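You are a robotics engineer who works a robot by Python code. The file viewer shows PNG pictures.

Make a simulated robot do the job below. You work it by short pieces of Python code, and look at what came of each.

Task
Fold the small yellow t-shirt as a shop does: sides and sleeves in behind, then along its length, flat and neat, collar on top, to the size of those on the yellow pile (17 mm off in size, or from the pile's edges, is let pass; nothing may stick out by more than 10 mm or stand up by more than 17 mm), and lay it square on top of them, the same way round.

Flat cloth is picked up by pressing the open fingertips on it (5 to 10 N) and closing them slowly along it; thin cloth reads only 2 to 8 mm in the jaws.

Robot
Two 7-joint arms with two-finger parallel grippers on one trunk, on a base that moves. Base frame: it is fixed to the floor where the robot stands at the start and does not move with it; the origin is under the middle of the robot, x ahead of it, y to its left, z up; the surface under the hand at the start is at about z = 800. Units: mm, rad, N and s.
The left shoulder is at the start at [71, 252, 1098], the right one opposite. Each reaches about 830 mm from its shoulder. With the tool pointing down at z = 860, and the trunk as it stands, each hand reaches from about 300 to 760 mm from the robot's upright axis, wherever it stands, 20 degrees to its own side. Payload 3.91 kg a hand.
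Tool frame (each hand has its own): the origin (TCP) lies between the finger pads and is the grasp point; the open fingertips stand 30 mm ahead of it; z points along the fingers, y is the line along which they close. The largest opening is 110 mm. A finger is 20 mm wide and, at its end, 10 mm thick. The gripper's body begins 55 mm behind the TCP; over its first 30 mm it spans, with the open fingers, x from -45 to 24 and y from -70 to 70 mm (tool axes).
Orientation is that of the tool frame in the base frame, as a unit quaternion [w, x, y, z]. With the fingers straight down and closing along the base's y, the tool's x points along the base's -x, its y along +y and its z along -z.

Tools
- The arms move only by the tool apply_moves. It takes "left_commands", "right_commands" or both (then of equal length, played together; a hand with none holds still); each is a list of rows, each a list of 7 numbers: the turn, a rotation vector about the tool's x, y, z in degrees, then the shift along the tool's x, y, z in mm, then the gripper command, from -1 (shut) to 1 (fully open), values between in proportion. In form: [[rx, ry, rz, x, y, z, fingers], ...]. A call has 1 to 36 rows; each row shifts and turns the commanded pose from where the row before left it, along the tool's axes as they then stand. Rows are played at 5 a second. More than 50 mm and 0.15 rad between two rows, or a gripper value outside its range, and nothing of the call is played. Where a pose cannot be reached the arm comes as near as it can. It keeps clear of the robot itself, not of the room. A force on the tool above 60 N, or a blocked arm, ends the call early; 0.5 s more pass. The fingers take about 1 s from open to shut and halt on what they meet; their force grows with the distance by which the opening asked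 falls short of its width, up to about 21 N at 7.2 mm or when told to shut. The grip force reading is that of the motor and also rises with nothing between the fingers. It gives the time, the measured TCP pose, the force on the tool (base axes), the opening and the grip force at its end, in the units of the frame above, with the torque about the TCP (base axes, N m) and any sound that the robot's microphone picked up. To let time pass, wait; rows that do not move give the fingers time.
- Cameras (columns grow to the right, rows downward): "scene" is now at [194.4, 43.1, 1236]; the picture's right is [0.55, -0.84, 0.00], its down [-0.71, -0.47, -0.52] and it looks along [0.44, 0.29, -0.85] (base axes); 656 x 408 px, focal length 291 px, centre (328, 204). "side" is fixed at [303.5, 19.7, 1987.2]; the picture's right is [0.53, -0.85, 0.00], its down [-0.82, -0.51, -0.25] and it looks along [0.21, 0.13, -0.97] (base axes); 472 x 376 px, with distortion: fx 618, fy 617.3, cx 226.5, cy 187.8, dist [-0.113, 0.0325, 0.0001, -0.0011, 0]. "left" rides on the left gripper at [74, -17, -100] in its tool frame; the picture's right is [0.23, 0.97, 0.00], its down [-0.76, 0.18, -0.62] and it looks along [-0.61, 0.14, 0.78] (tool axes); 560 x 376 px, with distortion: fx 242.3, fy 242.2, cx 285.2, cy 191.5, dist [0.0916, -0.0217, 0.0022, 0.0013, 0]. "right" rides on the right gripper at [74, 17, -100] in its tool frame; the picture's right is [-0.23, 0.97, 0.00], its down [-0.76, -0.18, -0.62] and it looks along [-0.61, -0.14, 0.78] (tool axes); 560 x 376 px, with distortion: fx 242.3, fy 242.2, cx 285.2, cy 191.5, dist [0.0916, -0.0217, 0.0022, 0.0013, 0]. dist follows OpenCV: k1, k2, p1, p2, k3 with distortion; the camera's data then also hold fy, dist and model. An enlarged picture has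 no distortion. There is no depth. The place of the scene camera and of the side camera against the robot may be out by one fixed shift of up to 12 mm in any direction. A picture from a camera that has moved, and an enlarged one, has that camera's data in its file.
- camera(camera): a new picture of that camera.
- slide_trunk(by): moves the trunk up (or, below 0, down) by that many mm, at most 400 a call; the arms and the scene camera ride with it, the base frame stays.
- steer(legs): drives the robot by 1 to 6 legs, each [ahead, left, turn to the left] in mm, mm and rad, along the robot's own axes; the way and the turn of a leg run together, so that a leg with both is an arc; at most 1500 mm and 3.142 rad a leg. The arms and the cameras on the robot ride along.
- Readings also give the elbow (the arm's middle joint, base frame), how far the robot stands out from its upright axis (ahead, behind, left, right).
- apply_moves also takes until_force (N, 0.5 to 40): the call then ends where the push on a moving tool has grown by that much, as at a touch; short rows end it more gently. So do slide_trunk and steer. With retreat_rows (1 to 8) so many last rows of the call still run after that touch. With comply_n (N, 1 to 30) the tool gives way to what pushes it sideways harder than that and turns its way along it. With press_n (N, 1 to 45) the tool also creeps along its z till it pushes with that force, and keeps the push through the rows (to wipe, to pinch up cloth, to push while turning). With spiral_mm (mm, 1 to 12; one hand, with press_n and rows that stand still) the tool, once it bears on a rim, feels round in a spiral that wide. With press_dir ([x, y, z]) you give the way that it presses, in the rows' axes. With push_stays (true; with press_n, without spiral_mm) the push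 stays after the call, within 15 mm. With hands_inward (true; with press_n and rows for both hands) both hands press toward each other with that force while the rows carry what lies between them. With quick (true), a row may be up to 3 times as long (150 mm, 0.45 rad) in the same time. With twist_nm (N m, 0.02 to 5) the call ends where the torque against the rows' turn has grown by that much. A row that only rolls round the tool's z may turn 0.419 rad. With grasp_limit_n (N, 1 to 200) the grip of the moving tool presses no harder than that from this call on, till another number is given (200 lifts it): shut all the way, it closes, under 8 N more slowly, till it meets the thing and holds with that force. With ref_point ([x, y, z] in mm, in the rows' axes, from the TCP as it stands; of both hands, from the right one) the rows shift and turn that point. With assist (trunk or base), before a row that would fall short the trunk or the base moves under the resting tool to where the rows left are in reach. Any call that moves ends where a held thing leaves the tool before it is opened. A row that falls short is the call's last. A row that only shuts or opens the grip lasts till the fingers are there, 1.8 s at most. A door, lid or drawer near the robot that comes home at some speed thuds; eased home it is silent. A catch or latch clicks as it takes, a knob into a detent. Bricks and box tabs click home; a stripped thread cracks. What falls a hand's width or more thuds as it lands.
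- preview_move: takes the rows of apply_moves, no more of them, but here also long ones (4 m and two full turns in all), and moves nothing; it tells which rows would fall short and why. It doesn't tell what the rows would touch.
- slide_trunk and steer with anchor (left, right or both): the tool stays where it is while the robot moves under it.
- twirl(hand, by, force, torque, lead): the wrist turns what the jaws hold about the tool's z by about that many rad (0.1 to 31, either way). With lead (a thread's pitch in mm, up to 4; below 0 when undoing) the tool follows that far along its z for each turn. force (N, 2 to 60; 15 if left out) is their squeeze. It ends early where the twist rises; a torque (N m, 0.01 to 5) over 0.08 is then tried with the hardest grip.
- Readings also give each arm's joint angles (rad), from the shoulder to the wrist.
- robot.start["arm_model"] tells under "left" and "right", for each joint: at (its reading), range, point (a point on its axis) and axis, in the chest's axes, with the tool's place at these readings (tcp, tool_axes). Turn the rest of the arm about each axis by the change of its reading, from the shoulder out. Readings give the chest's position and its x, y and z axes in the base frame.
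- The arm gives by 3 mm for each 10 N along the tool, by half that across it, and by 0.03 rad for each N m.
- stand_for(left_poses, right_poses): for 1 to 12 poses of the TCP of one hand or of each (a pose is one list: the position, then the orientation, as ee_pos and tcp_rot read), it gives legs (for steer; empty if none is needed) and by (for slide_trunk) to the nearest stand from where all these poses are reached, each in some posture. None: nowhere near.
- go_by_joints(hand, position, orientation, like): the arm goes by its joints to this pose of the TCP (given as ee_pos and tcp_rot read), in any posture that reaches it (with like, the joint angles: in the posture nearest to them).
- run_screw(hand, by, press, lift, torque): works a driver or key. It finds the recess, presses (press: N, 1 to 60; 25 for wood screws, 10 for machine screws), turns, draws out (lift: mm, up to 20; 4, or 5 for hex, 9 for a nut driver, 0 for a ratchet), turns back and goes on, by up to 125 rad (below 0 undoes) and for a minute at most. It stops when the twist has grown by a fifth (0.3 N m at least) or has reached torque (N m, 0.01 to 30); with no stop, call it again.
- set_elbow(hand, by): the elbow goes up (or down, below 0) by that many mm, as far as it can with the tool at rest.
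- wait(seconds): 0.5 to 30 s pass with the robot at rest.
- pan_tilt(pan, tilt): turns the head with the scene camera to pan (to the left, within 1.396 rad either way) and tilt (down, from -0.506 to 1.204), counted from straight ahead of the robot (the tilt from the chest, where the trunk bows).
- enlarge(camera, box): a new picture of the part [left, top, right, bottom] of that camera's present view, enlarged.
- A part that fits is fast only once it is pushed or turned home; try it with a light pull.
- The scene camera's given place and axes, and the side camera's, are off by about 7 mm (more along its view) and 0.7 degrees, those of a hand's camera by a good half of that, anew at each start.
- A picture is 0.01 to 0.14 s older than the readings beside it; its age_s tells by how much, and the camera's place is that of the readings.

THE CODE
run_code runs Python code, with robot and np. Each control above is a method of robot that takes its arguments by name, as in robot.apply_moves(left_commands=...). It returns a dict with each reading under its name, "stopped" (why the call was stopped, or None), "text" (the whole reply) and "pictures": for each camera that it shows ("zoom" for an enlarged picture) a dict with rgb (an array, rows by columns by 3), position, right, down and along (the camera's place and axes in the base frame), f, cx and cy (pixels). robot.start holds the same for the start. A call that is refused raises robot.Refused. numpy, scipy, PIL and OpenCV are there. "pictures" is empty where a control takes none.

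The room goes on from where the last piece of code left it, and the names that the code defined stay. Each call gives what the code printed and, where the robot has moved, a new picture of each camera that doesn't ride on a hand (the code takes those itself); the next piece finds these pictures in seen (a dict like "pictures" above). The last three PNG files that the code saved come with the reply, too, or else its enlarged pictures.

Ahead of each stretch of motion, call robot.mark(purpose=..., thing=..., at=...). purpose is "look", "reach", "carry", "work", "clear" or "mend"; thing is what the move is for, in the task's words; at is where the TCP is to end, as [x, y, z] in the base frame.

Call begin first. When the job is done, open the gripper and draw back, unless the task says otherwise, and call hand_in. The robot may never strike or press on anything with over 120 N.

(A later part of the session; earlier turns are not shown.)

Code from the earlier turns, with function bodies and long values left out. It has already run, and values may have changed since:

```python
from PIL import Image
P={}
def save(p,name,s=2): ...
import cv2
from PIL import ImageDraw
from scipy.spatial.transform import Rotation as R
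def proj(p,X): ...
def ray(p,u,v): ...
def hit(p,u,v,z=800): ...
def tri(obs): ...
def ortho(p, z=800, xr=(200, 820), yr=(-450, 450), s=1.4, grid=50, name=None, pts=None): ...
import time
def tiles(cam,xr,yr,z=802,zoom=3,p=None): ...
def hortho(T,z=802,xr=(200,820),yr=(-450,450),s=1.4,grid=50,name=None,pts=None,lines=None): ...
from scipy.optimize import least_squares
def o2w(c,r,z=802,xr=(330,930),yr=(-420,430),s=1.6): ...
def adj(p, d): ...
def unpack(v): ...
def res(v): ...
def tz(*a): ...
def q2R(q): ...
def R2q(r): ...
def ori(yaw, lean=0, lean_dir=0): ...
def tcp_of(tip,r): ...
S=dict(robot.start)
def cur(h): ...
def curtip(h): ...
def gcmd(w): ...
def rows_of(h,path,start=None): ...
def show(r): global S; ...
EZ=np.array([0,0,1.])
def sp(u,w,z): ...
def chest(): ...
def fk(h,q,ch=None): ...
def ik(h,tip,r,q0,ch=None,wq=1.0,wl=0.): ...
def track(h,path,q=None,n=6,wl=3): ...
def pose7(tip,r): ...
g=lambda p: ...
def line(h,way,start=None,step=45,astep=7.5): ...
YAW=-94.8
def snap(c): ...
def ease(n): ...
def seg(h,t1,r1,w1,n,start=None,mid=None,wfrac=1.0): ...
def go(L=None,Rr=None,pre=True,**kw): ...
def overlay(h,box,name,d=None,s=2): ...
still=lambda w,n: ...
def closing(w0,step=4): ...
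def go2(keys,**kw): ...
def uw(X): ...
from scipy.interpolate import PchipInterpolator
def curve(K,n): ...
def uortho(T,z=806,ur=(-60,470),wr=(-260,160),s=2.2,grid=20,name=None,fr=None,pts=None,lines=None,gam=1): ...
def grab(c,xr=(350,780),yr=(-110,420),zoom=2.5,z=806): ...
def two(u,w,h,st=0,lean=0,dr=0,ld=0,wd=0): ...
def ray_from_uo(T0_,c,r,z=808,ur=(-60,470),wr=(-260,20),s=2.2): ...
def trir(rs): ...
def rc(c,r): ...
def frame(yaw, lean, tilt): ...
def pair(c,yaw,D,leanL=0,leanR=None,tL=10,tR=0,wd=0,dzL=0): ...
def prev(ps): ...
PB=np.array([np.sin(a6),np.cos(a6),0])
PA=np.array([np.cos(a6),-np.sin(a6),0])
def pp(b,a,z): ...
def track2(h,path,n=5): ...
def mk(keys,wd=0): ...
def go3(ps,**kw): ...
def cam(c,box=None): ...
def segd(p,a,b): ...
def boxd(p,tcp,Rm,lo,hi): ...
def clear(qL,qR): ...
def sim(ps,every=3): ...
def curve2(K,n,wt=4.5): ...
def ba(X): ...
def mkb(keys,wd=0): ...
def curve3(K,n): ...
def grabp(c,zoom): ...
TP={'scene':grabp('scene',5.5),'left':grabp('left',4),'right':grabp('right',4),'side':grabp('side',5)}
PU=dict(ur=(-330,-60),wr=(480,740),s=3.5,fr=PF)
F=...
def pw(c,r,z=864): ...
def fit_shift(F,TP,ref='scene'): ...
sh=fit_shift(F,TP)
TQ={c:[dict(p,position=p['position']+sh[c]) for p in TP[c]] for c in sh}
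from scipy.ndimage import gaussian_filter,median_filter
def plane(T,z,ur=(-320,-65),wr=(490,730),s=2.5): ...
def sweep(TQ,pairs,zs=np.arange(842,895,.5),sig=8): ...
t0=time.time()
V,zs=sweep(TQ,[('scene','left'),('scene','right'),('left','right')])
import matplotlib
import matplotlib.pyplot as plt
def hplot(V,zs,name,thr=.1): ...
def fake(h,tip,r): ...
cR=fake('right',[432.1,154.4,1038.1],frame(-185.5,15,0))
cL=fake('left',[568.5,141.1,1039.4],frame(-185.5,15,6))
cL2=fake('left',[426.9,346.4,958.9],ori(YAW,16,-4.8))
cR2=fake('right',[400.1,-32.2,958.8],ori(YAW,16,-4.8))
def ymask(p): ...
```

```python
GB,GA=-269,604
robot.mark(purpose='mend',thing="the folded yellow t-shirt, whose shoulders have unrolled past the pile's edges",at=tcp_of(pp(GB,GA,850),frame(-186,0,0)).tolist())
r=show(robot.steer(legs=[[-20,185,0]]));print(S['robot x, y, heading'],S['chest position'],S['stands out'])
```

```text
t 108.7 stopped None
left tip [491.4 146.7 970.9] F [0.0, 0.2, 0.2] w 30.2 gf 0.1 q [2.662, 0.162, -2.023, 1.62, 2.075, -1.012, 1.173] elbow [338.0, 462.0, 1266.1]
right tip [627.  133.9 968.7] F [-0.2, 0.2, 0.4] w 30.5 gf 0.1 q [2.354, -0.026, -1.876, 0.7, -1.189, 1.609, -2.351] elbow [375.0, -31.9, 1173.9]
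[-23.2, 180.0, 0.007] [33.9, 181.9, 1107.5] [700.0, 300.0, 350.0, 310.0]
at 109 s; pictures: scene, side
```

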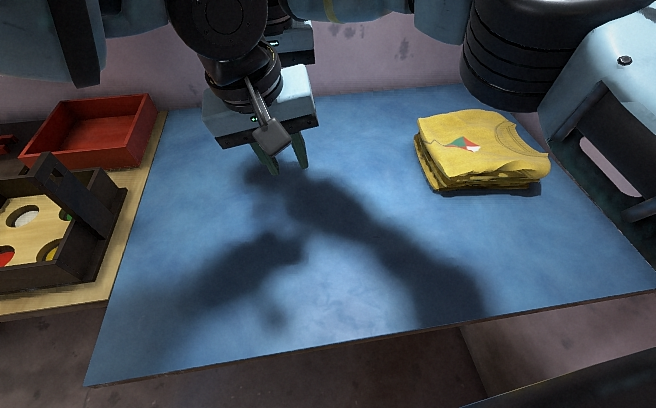

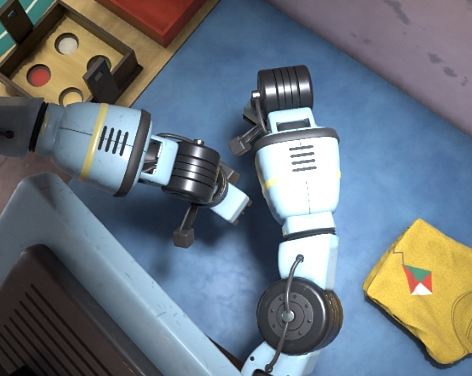

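```python
Tside=grabp('side',5);Tsc=grabp('scene',5.5)
pile=[[(-87,515),(-80,560),(-80,600),(-93,692),(-248,695),(-283,690),(-299,657),(-283,610),(-299,555),(-275,512),(-87,515)]]
uortho(Tside,z=858,name='q_side.png',gam=.7,lines=pile,**PU);uortho(Tsc,z=864,name='q_scene.png',gam=.7,**PU)
save(g(cam('scene',[400,95,570,205])),'z1.png',2)
```

```text
at 109 s; pictures: q_side.png, q_scene.png, z1.png
```

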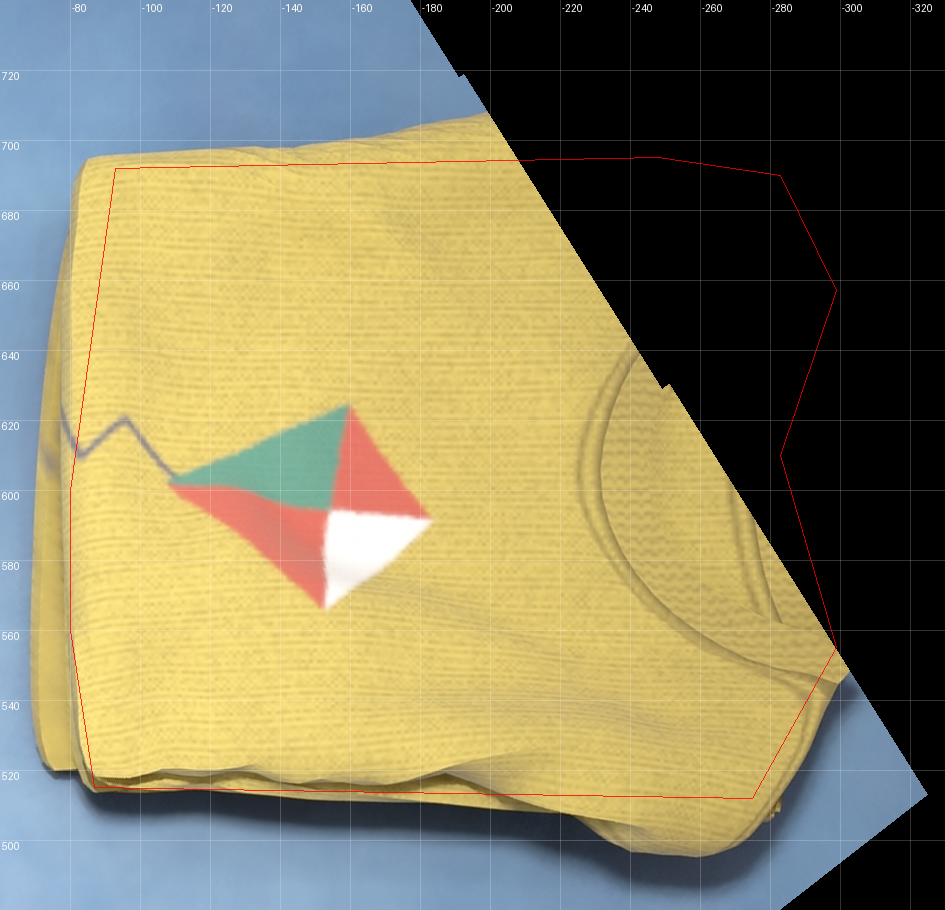

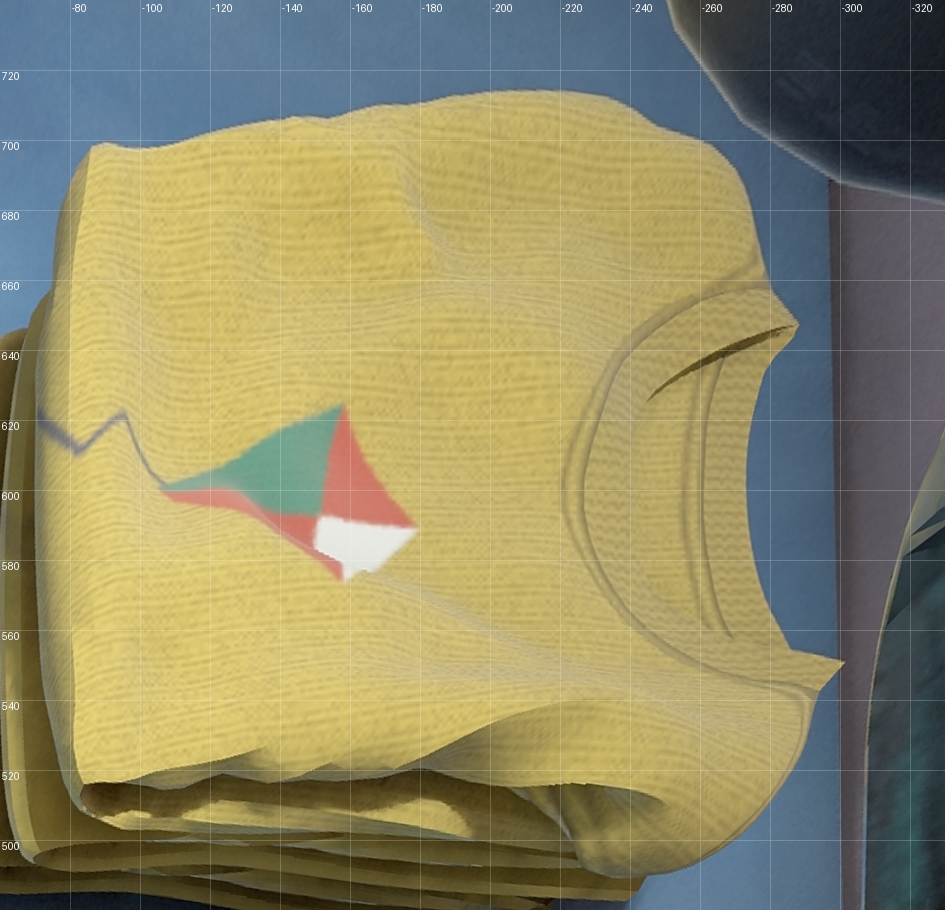

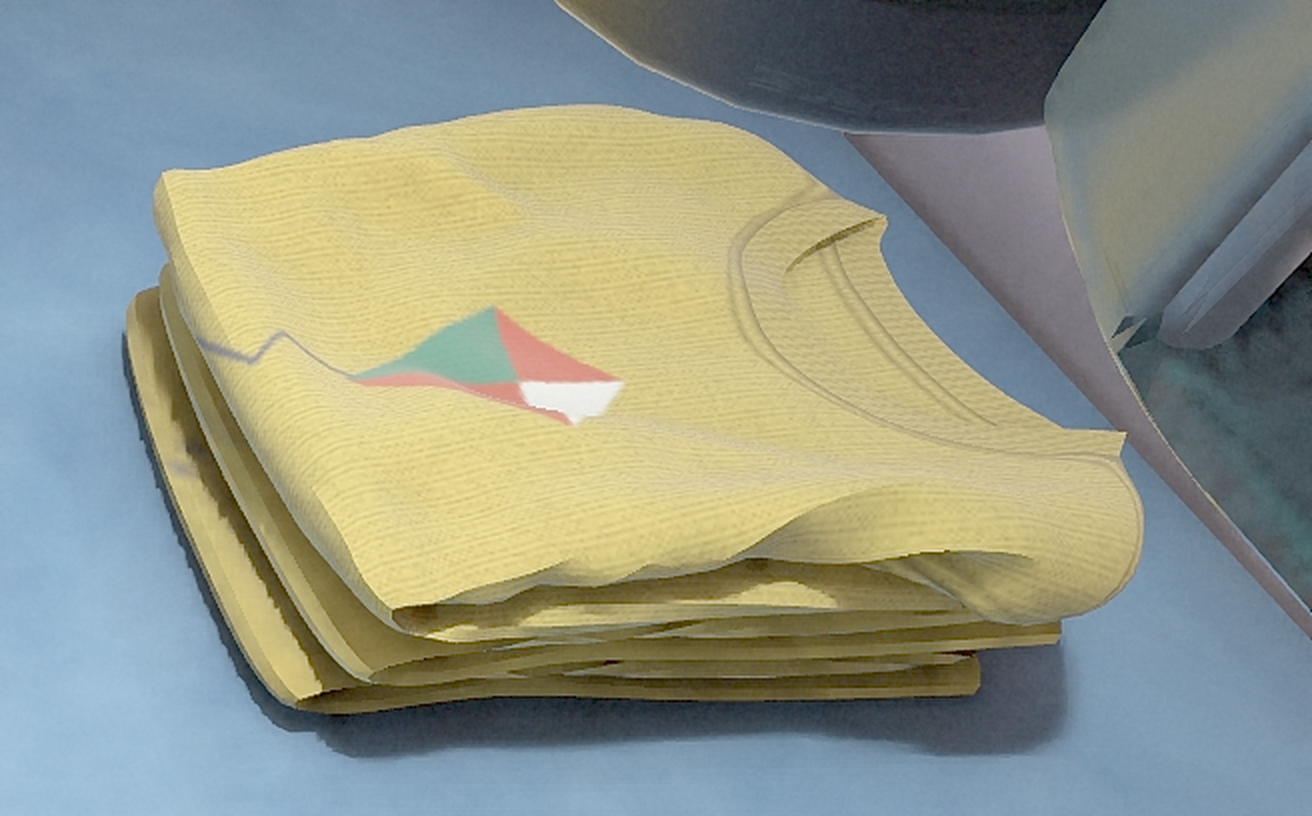

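```python
def one(K,n,wt=4.5):
    # keys: b,a,z,yaw,lean,tilt,width (lean>0: wrist toward the fold end)
    K=np.array(K,float);dd=np.diff(K,axis=0)
    d=np.r_[0,np.cumsum(np.maximum(np.linalg.norm(dd[:,:3],axis=1),wt*np.hypot(dd[:,3],dd[:,4])))];f=PchipInterpolator(d/d[-1],K,axis=0)
    a=np.linspace(0,1,n+1)[1:];return [key1(f(x)) for x in .6*a+.4*(3*a*a-2*a**3)]
def key1(k): return (pp(*k[:3]),R.from_rotvec(-PA*np.radians(k[4]))*R.from_rotvec(PB*np.radians(k[5]))*ori(k[3]),k[6])
def sim1(path,every=4):
    qR=np.array(S['right_joint angles'])
    for i,b in enumerate(path):
        qR,e=ik('right',b[0],b[1],qR,wl=.5)
        if i%every==every-1 or i==len(path)-1: print(i,ba(b[0]),*clear(np.array(S['left_joint angles']),qR),'err %.1f'%e,qR.round(2))
print(key1((0,0,0,-186,20,0,0))[1].apply([0,0,-1]),key1((0,0,0,-186,0,20,0))[1].apply([0,0,-1]))
b0=ba(curtip('right'))
K=[(*b0,-6,2,0,30),(80,625,972,-50,2,0,32),(-90,612,965,-120,2,0,32),(-220,605,935,-172,1,0,32),(GB,GA,900,-186,0,0,32)]
path=one(K,28);sim1(path+[key1((GB,GA,848,-186,0,0,32)),key1((-230,GA,950,-186,0,0,32)),key1((-110,GA,1035,-186,0,0,32))])
print(robot.preview_move(right_commands=rows_of('right',path+[key1((GB,GA,848,-186,0,0,32)),key1((-230,GA,950,-186,0,0,32)),key1((-110,GA,1035,-186,0,0,32))]))['text'])
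```

```text
[0.036 0.34  0.94 ] [ 0.34  -0.036  0.94 ]
3 [145.  619.3 970.9] 141 35 347 [ 375.  -83. 1184.] err 0.0 [ 2.38  0.13 -1.89  0.85 -1.19  1.58 -2.02]
7 [ 77.1 625.  972. ] 188 78 290 [ 365. -139. 1191.] err 0.0 [ 2.41  0.3  -1.93  0.98 -1.2   1.56 -1.62]
11 [  4.5 620.9 970.5] 233 128 231 [ 346. -197. 1194.] err 0.0 [ 2.45  0.48 -1.95  1.12 -1.22  1.55 -1.16]
15 [-69.  613.6 966.5] 263 197 178 [ 320. -247. 1190.] err 0.0 [ 2.46  0.64 -1.97  1.2  -1.27  1.55 -0.7 ]
19 [-139.4  608.8  958.4] 313 283 139 [ 296. -284. 1178.] err 0.0 [ 2.46  0.78 -1.96  1.22 -1.31  1.56 -0.3 ]
23 [-204.3  605.5  940.4] 338 368 112 [ 276. -309. 1162.] err 0.0 [ 2.42  0.89 -1.95  1.17 -1.36  1.55  0.02]
27 [-269.  604.  900.] 341 451 95 [ 264. -325. 1137.] err 0.0 [ 2.32  0.96 -1.92  1.06 -1.38  1.5   0.18]
30 [-110.  604. 1035.] 294 329 156 [ 300. -268. 1202.] err 0.0 [ 2.52  0.72 -1.84  1.16 -1.29  1.72  0.52]
every row is in reach
at 109 s; pictures: scene, side
```

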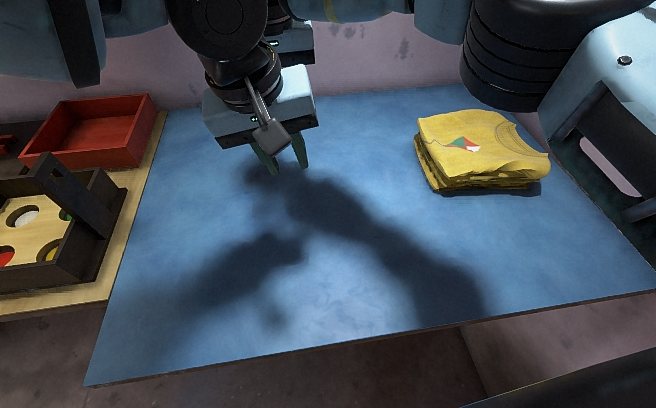

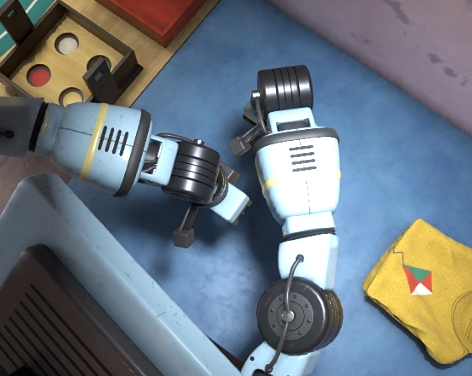

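```python
r=go(None,path)
Tr=grabp('right',3);uortho(Tr,z=855,name='q_right.png',gam=.7,lines=pile,pts=[tuple(ba(curtip('right'))[:2])],**PU)
save(g(snap('right')),'r.png');save(g(cam('right',[130,0,330,140])),'z1.png',2)
```

```text
t 114.7 stopped None
left tip [491.5 146.5 970.9] F [-0.1, -0.1, 0.1] w 30.2 gf 0.1 q [2.665, 0.162, -2.021, 1.62, 2.075, -1.014, 1.173] elbow [338.0, 462.2, 1264.9]
right tip [ 573.2 -331.2  899.9] F [0.1, -0.1, -0.1] w 30.5 gf 0.1 q [2.431, 0.918, -2.135, 1.047, -1.244, 1.431, 0.15] elbow [267.9, -319.0, 1154.8]
at 115 s; pictures: scene, side, q_right.png, r.png, z1.png
```

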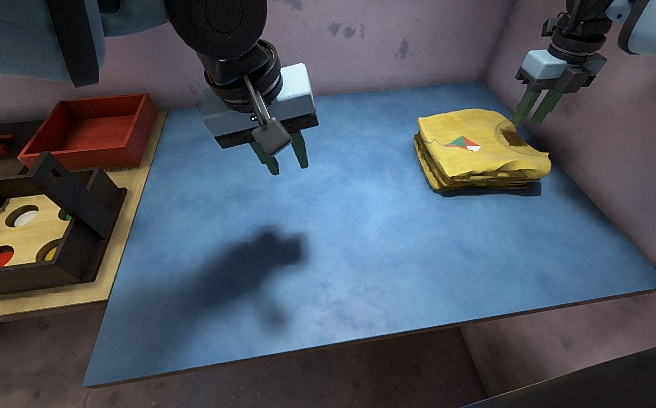

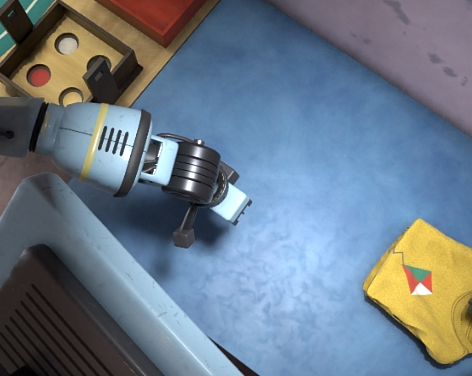

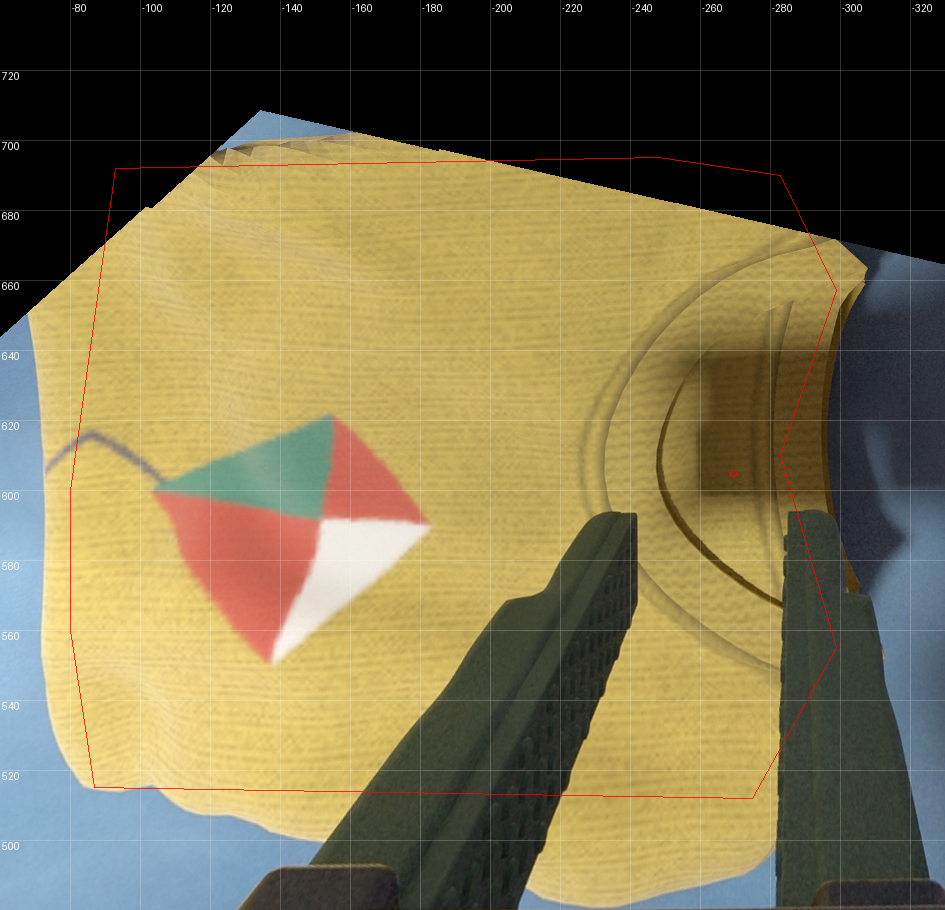

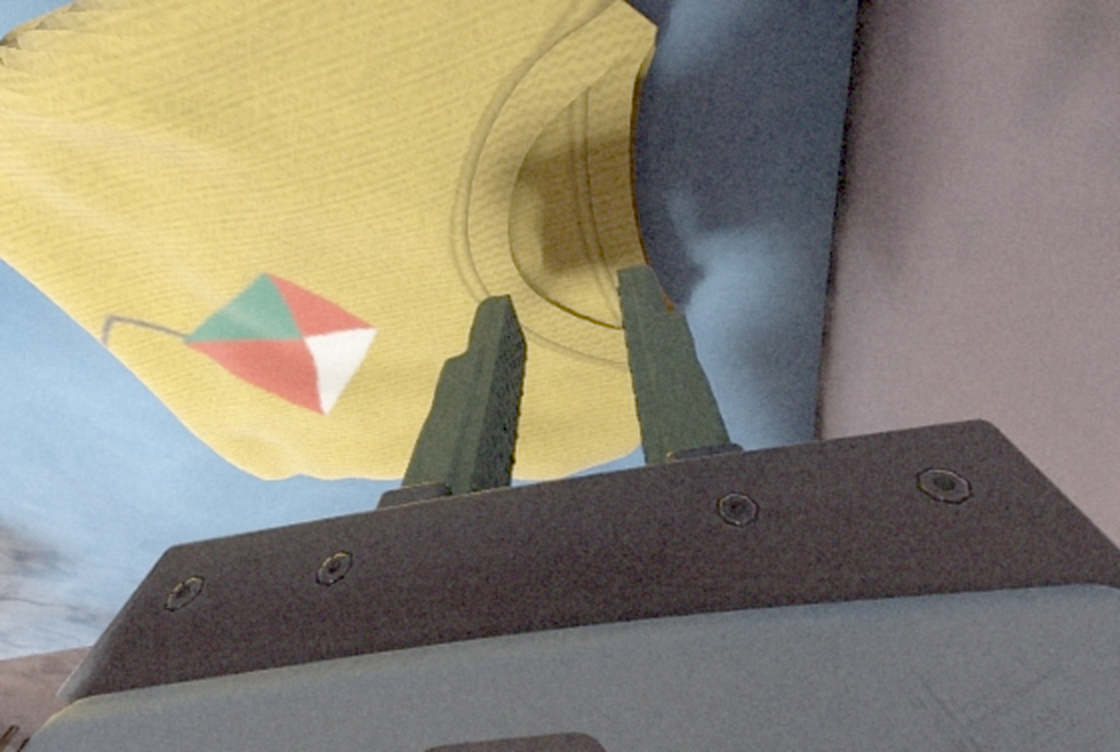

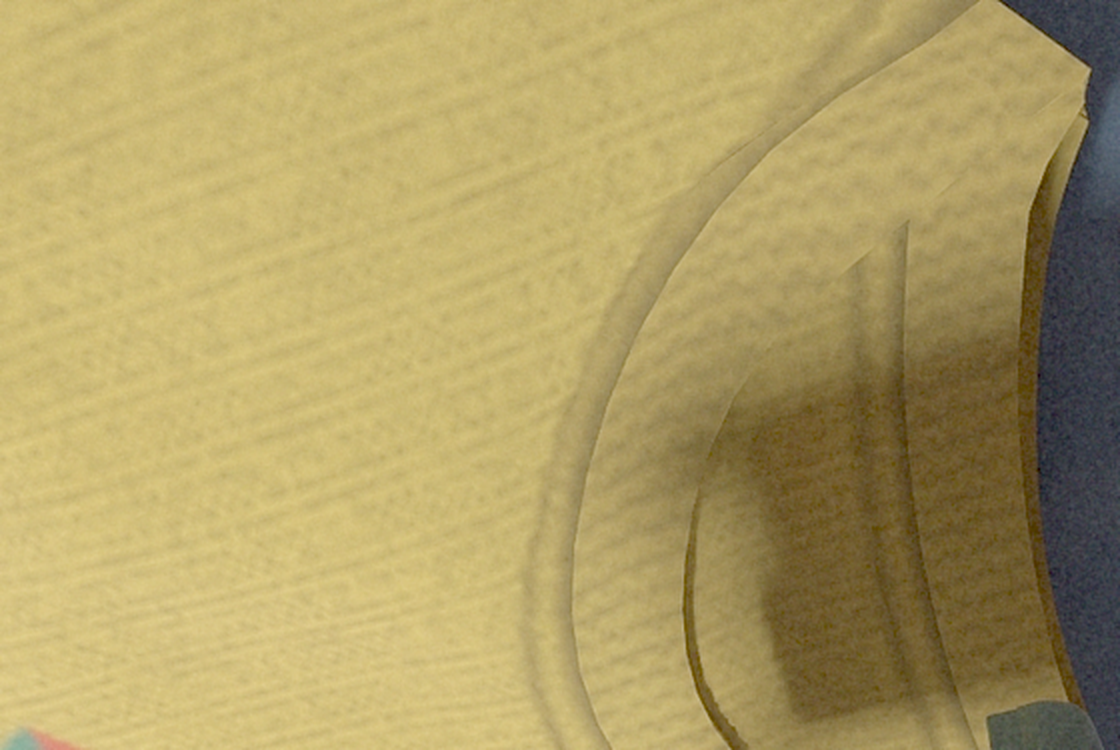

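```python
GB,GA=-267.5,607
r=go(None,seg('right',pp(GB,GA,857),ori(-186),30.5,4))
r=show(robot.apply_moves(right_commands=still(30.5,8),press_n=7))
print(ba(curtip('right')))
save(g(cam('right',[190,60,390,200])),'r.png',2);save(g(cam('scene',[400,80,570,205])),'z1.png',2)
```

```text
t 115.9 stopped None
left tip [491.4 146.5 970.9] F [0.1, 0.0, 0.0] w 30.2 gf 0.2 q [2.665, 0.162, -2.021, 1.62, 2.075, -1.014, 1.173] elbow [338.0, 462.2, 1264.9]
right tip [ 575.6 -329.3  857.5] F [-0.4, -0.3, 0.3] w 30.5 gf 0.1 q [2.347, 0.916, -2.129, 1.051, -1.255, 1.342, 0.164] elbow [272.1, -318.0, 1137.0]
t 117.7 stopped None
left tip [491.  146.8 971.1] F [0.0, -0.1, 0.0] w 30.2 gf 0.1 q [2.663, 0.162, -2.021, 1.62, 2.075, -1.014, 1.173] elbow [338.0, 462.2, 1264.9]
right tip [ 575.7 -328.9  852.2] F [-0.8, -0.3, 6.7] w 30.2 gf 0.0 q [2.334, 0.918, -2.124, 1.049, -1.253, 1.33, 0.161] elbow [273.0, -318.0, 1133.9]
[-266.9  607.   852.2]
at 118 s; pictures: scene, side, r.png, z1.png
```

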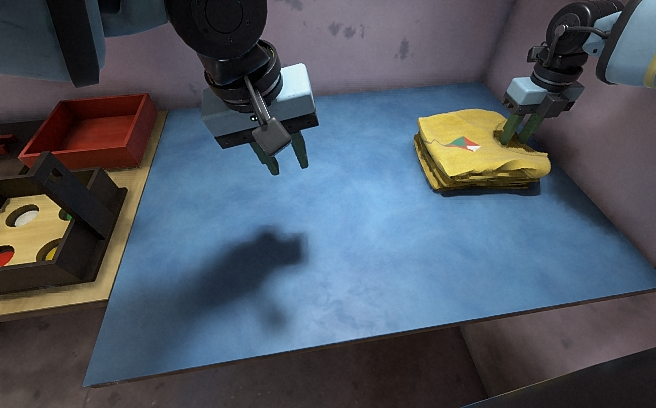

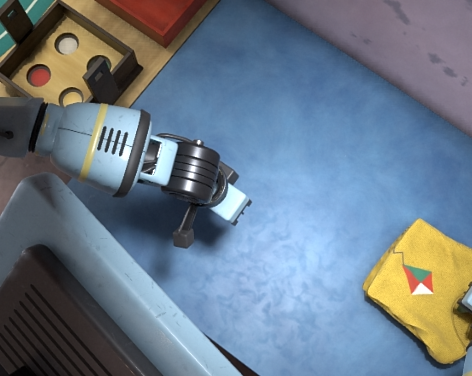

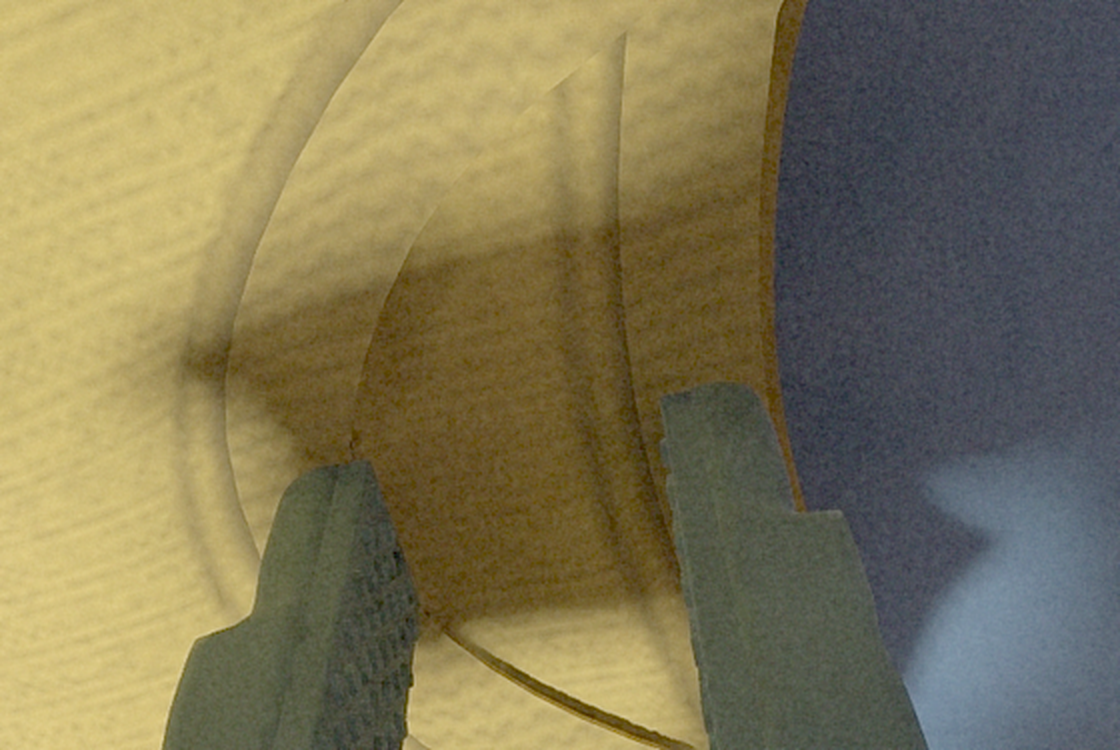

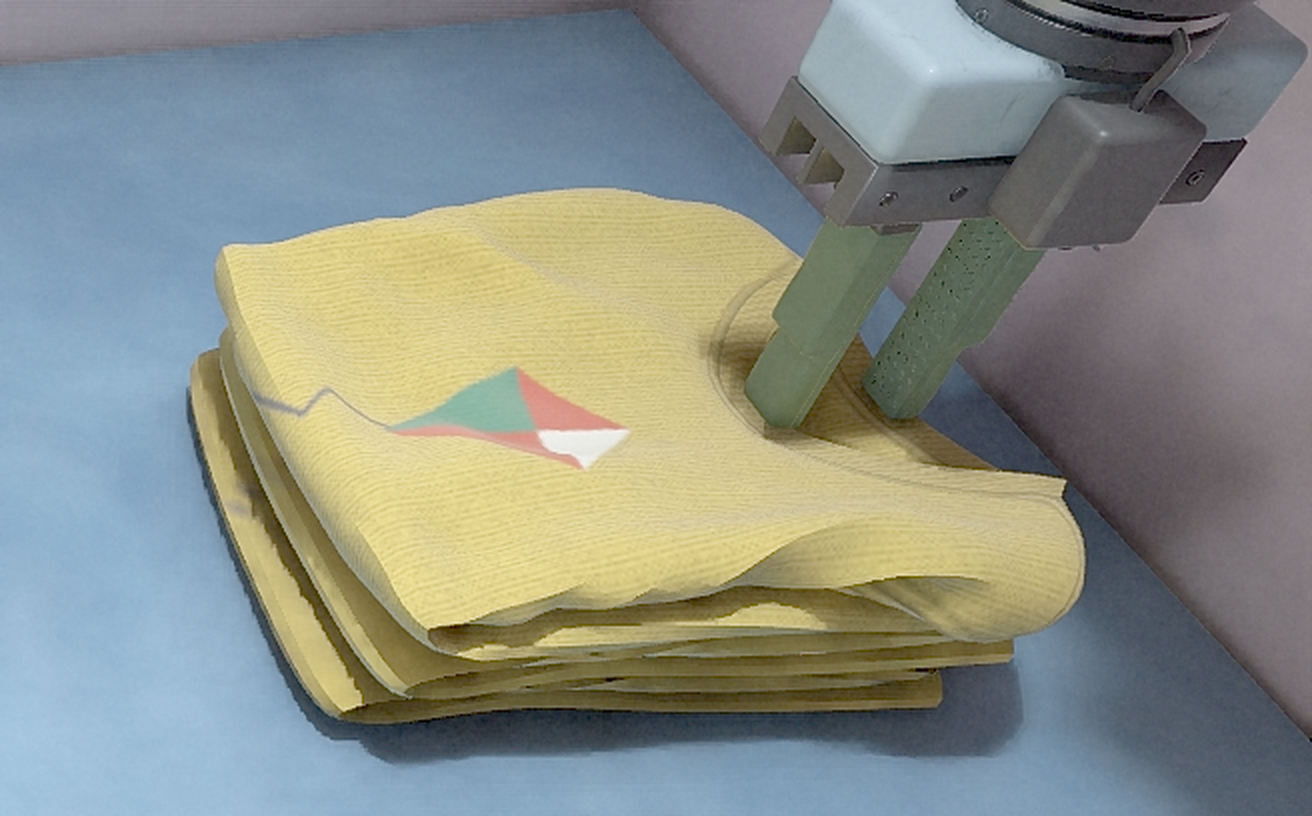

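```python
print(S['right_wrist_torque'])
cl=[[0,0,0,0,0,0,gcmd(w)] for w in(26,22,18,14)]+still(0,3)
r=show(robot.apply_moves(right_commands=cl,press_n=7))
print(ba(curtip('right')))
save(g(cam('right',[190,60,390,200])),'r.png',2);save(g(cam('scene',[400,80,570,205])),'z1.png',2)
```

```text
[0.14, -0.04, 0.03]
t 124.9 stopped None
left tip [491.1 146.9 971.1] F [-0.1, -0.1, -0.2] w 30.2 gf 0.0 q [2.665, 0.162, -2.021, 1.62, 2.075, -1.014, 1.173] elbow [338.0, 462.2, 1264.9]
right tip [ 576.4 -327.7  850.9] F [0.6, 1.5, 6.6] w 3.5 gf 2.5 q [2.332, 0.92, -2.124, 1.058, -1.26, 1.323, 0.171] elbow [272.2, -318.9, 1133.9]
[-265.6  607.5  850.9]
at 125 s; pictures: scene, side, r.png, z1.png
```

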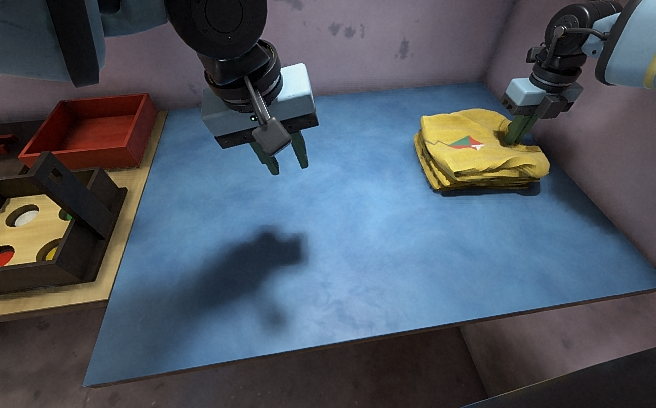

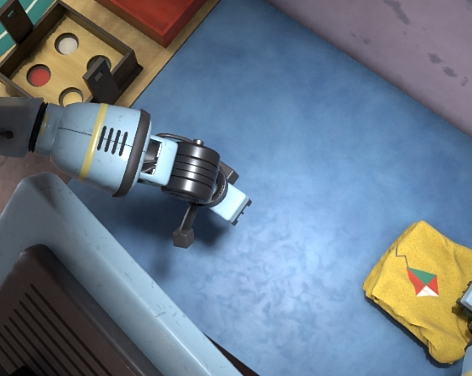

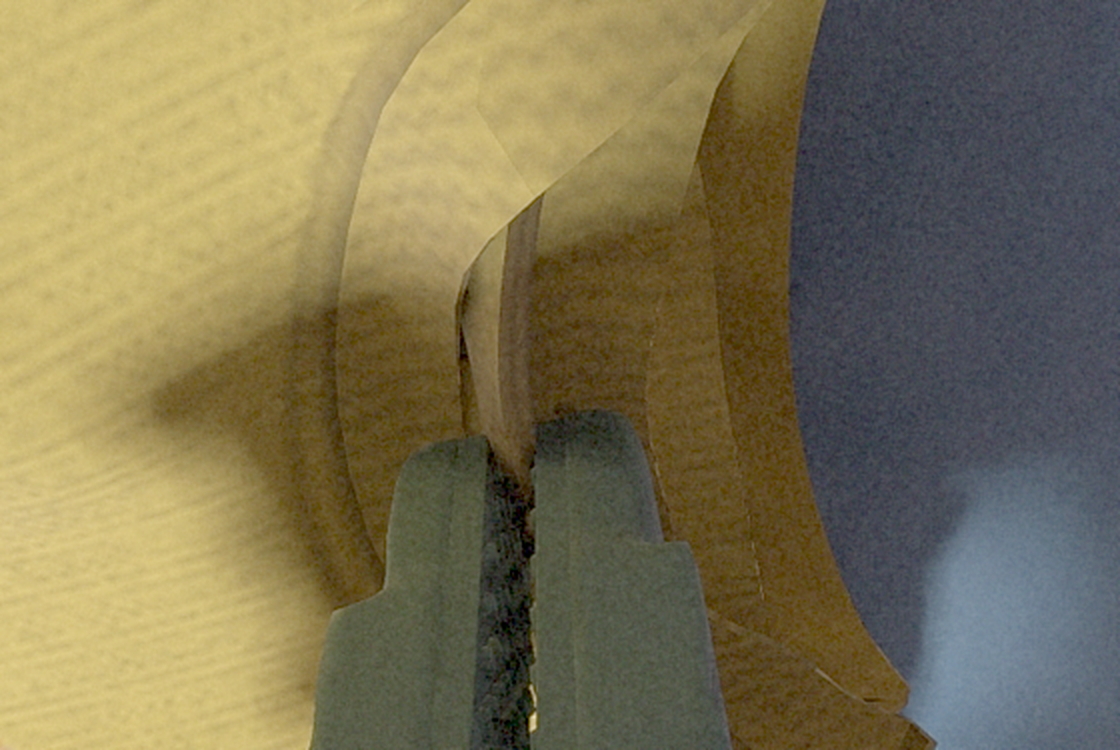

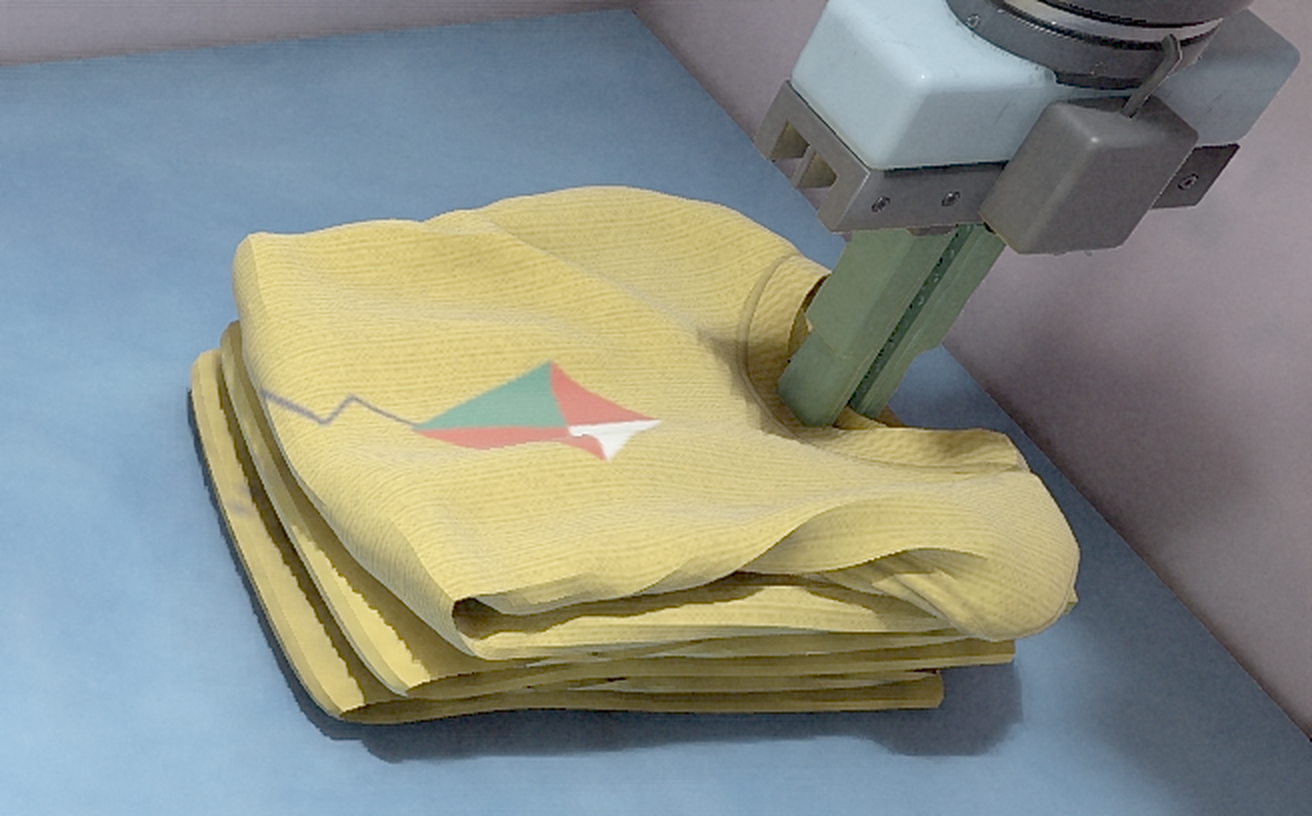

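```python
cr=cam('right',[240,0,400,200]);save(g(cr),'r.png',2)
c2=cam('right',[190,60,390,200])
for n,u,v in[('band edge',648,400),('band edge',690,190),('second edge',720,320),('second edge',700,180),('second edge',762,595),('pile neck',790,320),('inner pad',487,437),('outer pad',537,425)]: print(n,ba(hit(c2,u/2,v/2,851)))
Tside=grabp('side',5);uortho(Tside,z=858,name='q_side.png',gam=.7,lines=pile,**PU);
```

```text
band edge [-280.9  618.5  851. ]
band edge [-288.6  638.8  851. ]
second edge [-289.5  625.4  851. ]
second edge [-289.7  639.5  851. ]
second edge [-289.4  591.5  851. ]
pile neck [-296.4  623.8  851. ]
inner pad [-263.3  618.2  851. ]
outer pad [-268.8  618.4  851. ]
at 125 s; pictures: r.png, q_side.png
```

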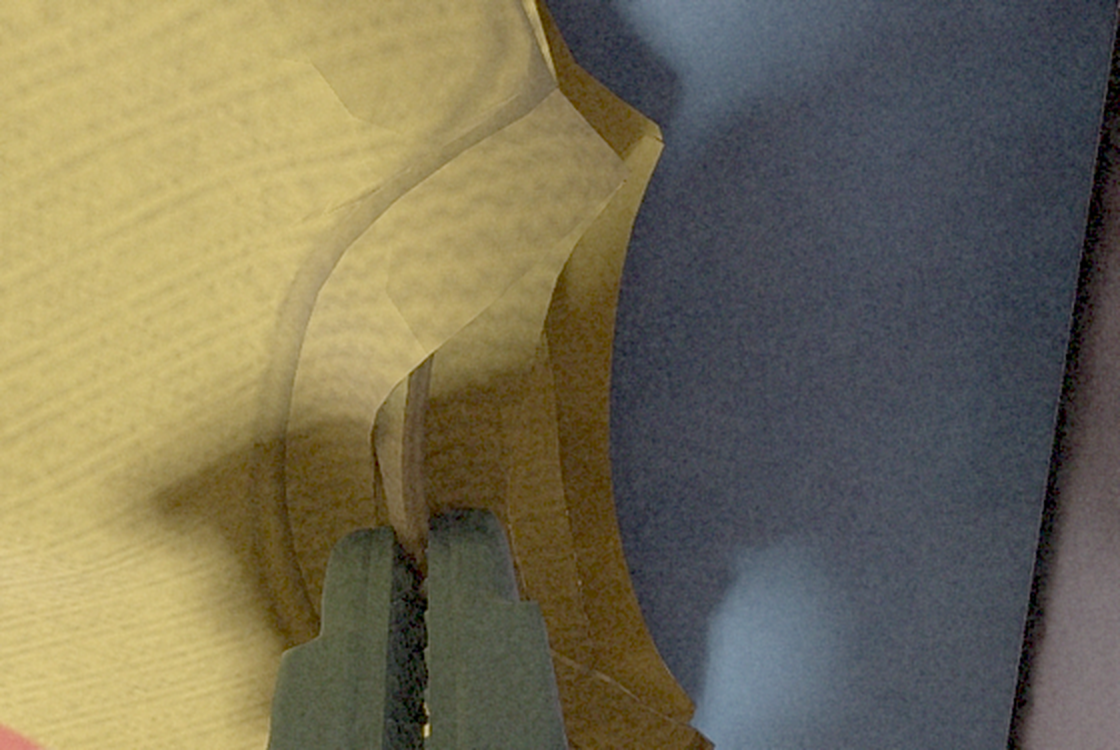

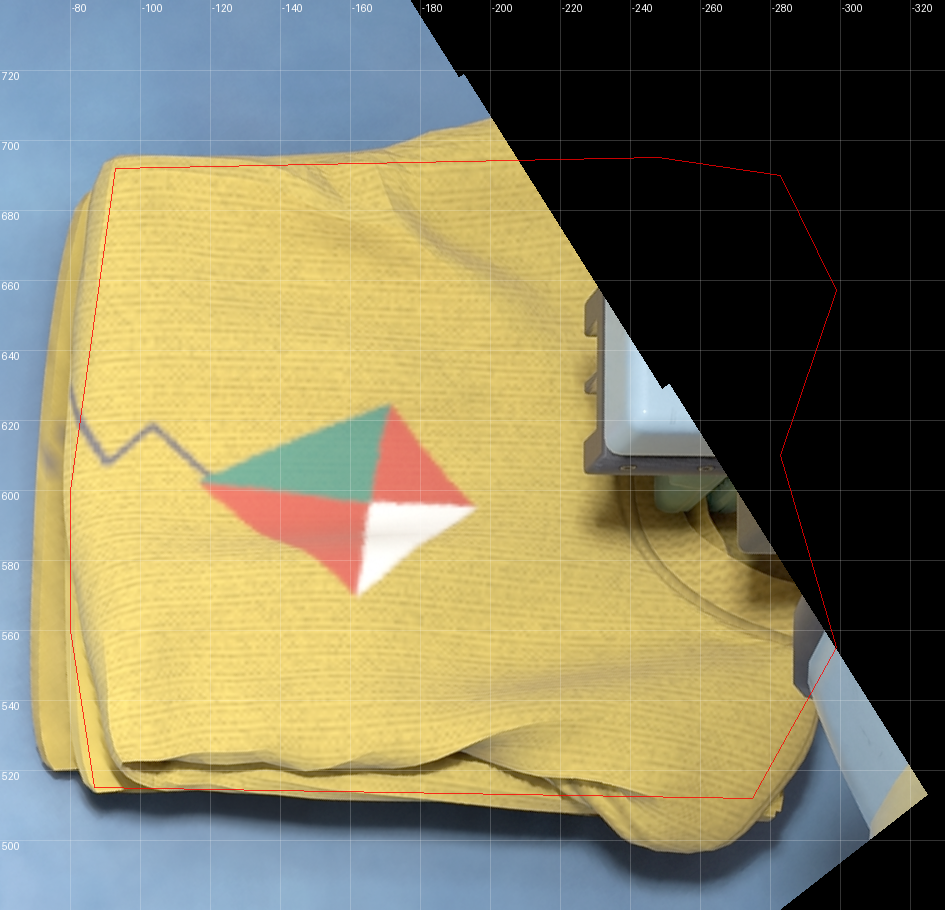

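```python
def arc(th,Rr_,a=606): t=np.radians(th);return (-92-Rr_*np.cos(t),a,860+Rr_*np.sin(t),-186,0,0,0)
K=[(-265.6,607.3,853,-186,0,0,0),arc(8,172),arc(25,170),arc(45,171),arc(55,172)]
robot.mark(purpose='mend',thing="the folded yellow t-shirt, raising its collar half to let the sides hang in",at=tcp_of(key1(K[-1])[0],ori(-186)).tolist())
r=go(None,one(K,13))
print(ba(curtip('right')))
save(g(cam('right')),'r.png',2);save(g(cam('scene',[390,20,590,205])),'z1.png',2);save(g(cam('side',[340,200,472,376])),'z3.png',2)
```

```text
t 127.9 stopped None
left tip [491.4 146.6 971. ] F [-0.1, -0.1, 0.2] w 30.2 gf 0.0 q [2.667, 0.162, -2.021, 1.62, 2.077, -1.016, 1.173] elbow [338.0, 462.2, 1264.9]
right tip [ 583.5 -253.4  996.7] F [-0.2, 0.0, -0.2] w 2.2 gf 20.6 q [2.583, 0.808, -2.082, 1.107, -1.213, 1.602, 0.33] elbow [280.1, -291.9, 1199.0]
[-191.   606.7  996.7]
at 128 s; pictures: scene, side, r.png, z1.png, z3.png
```

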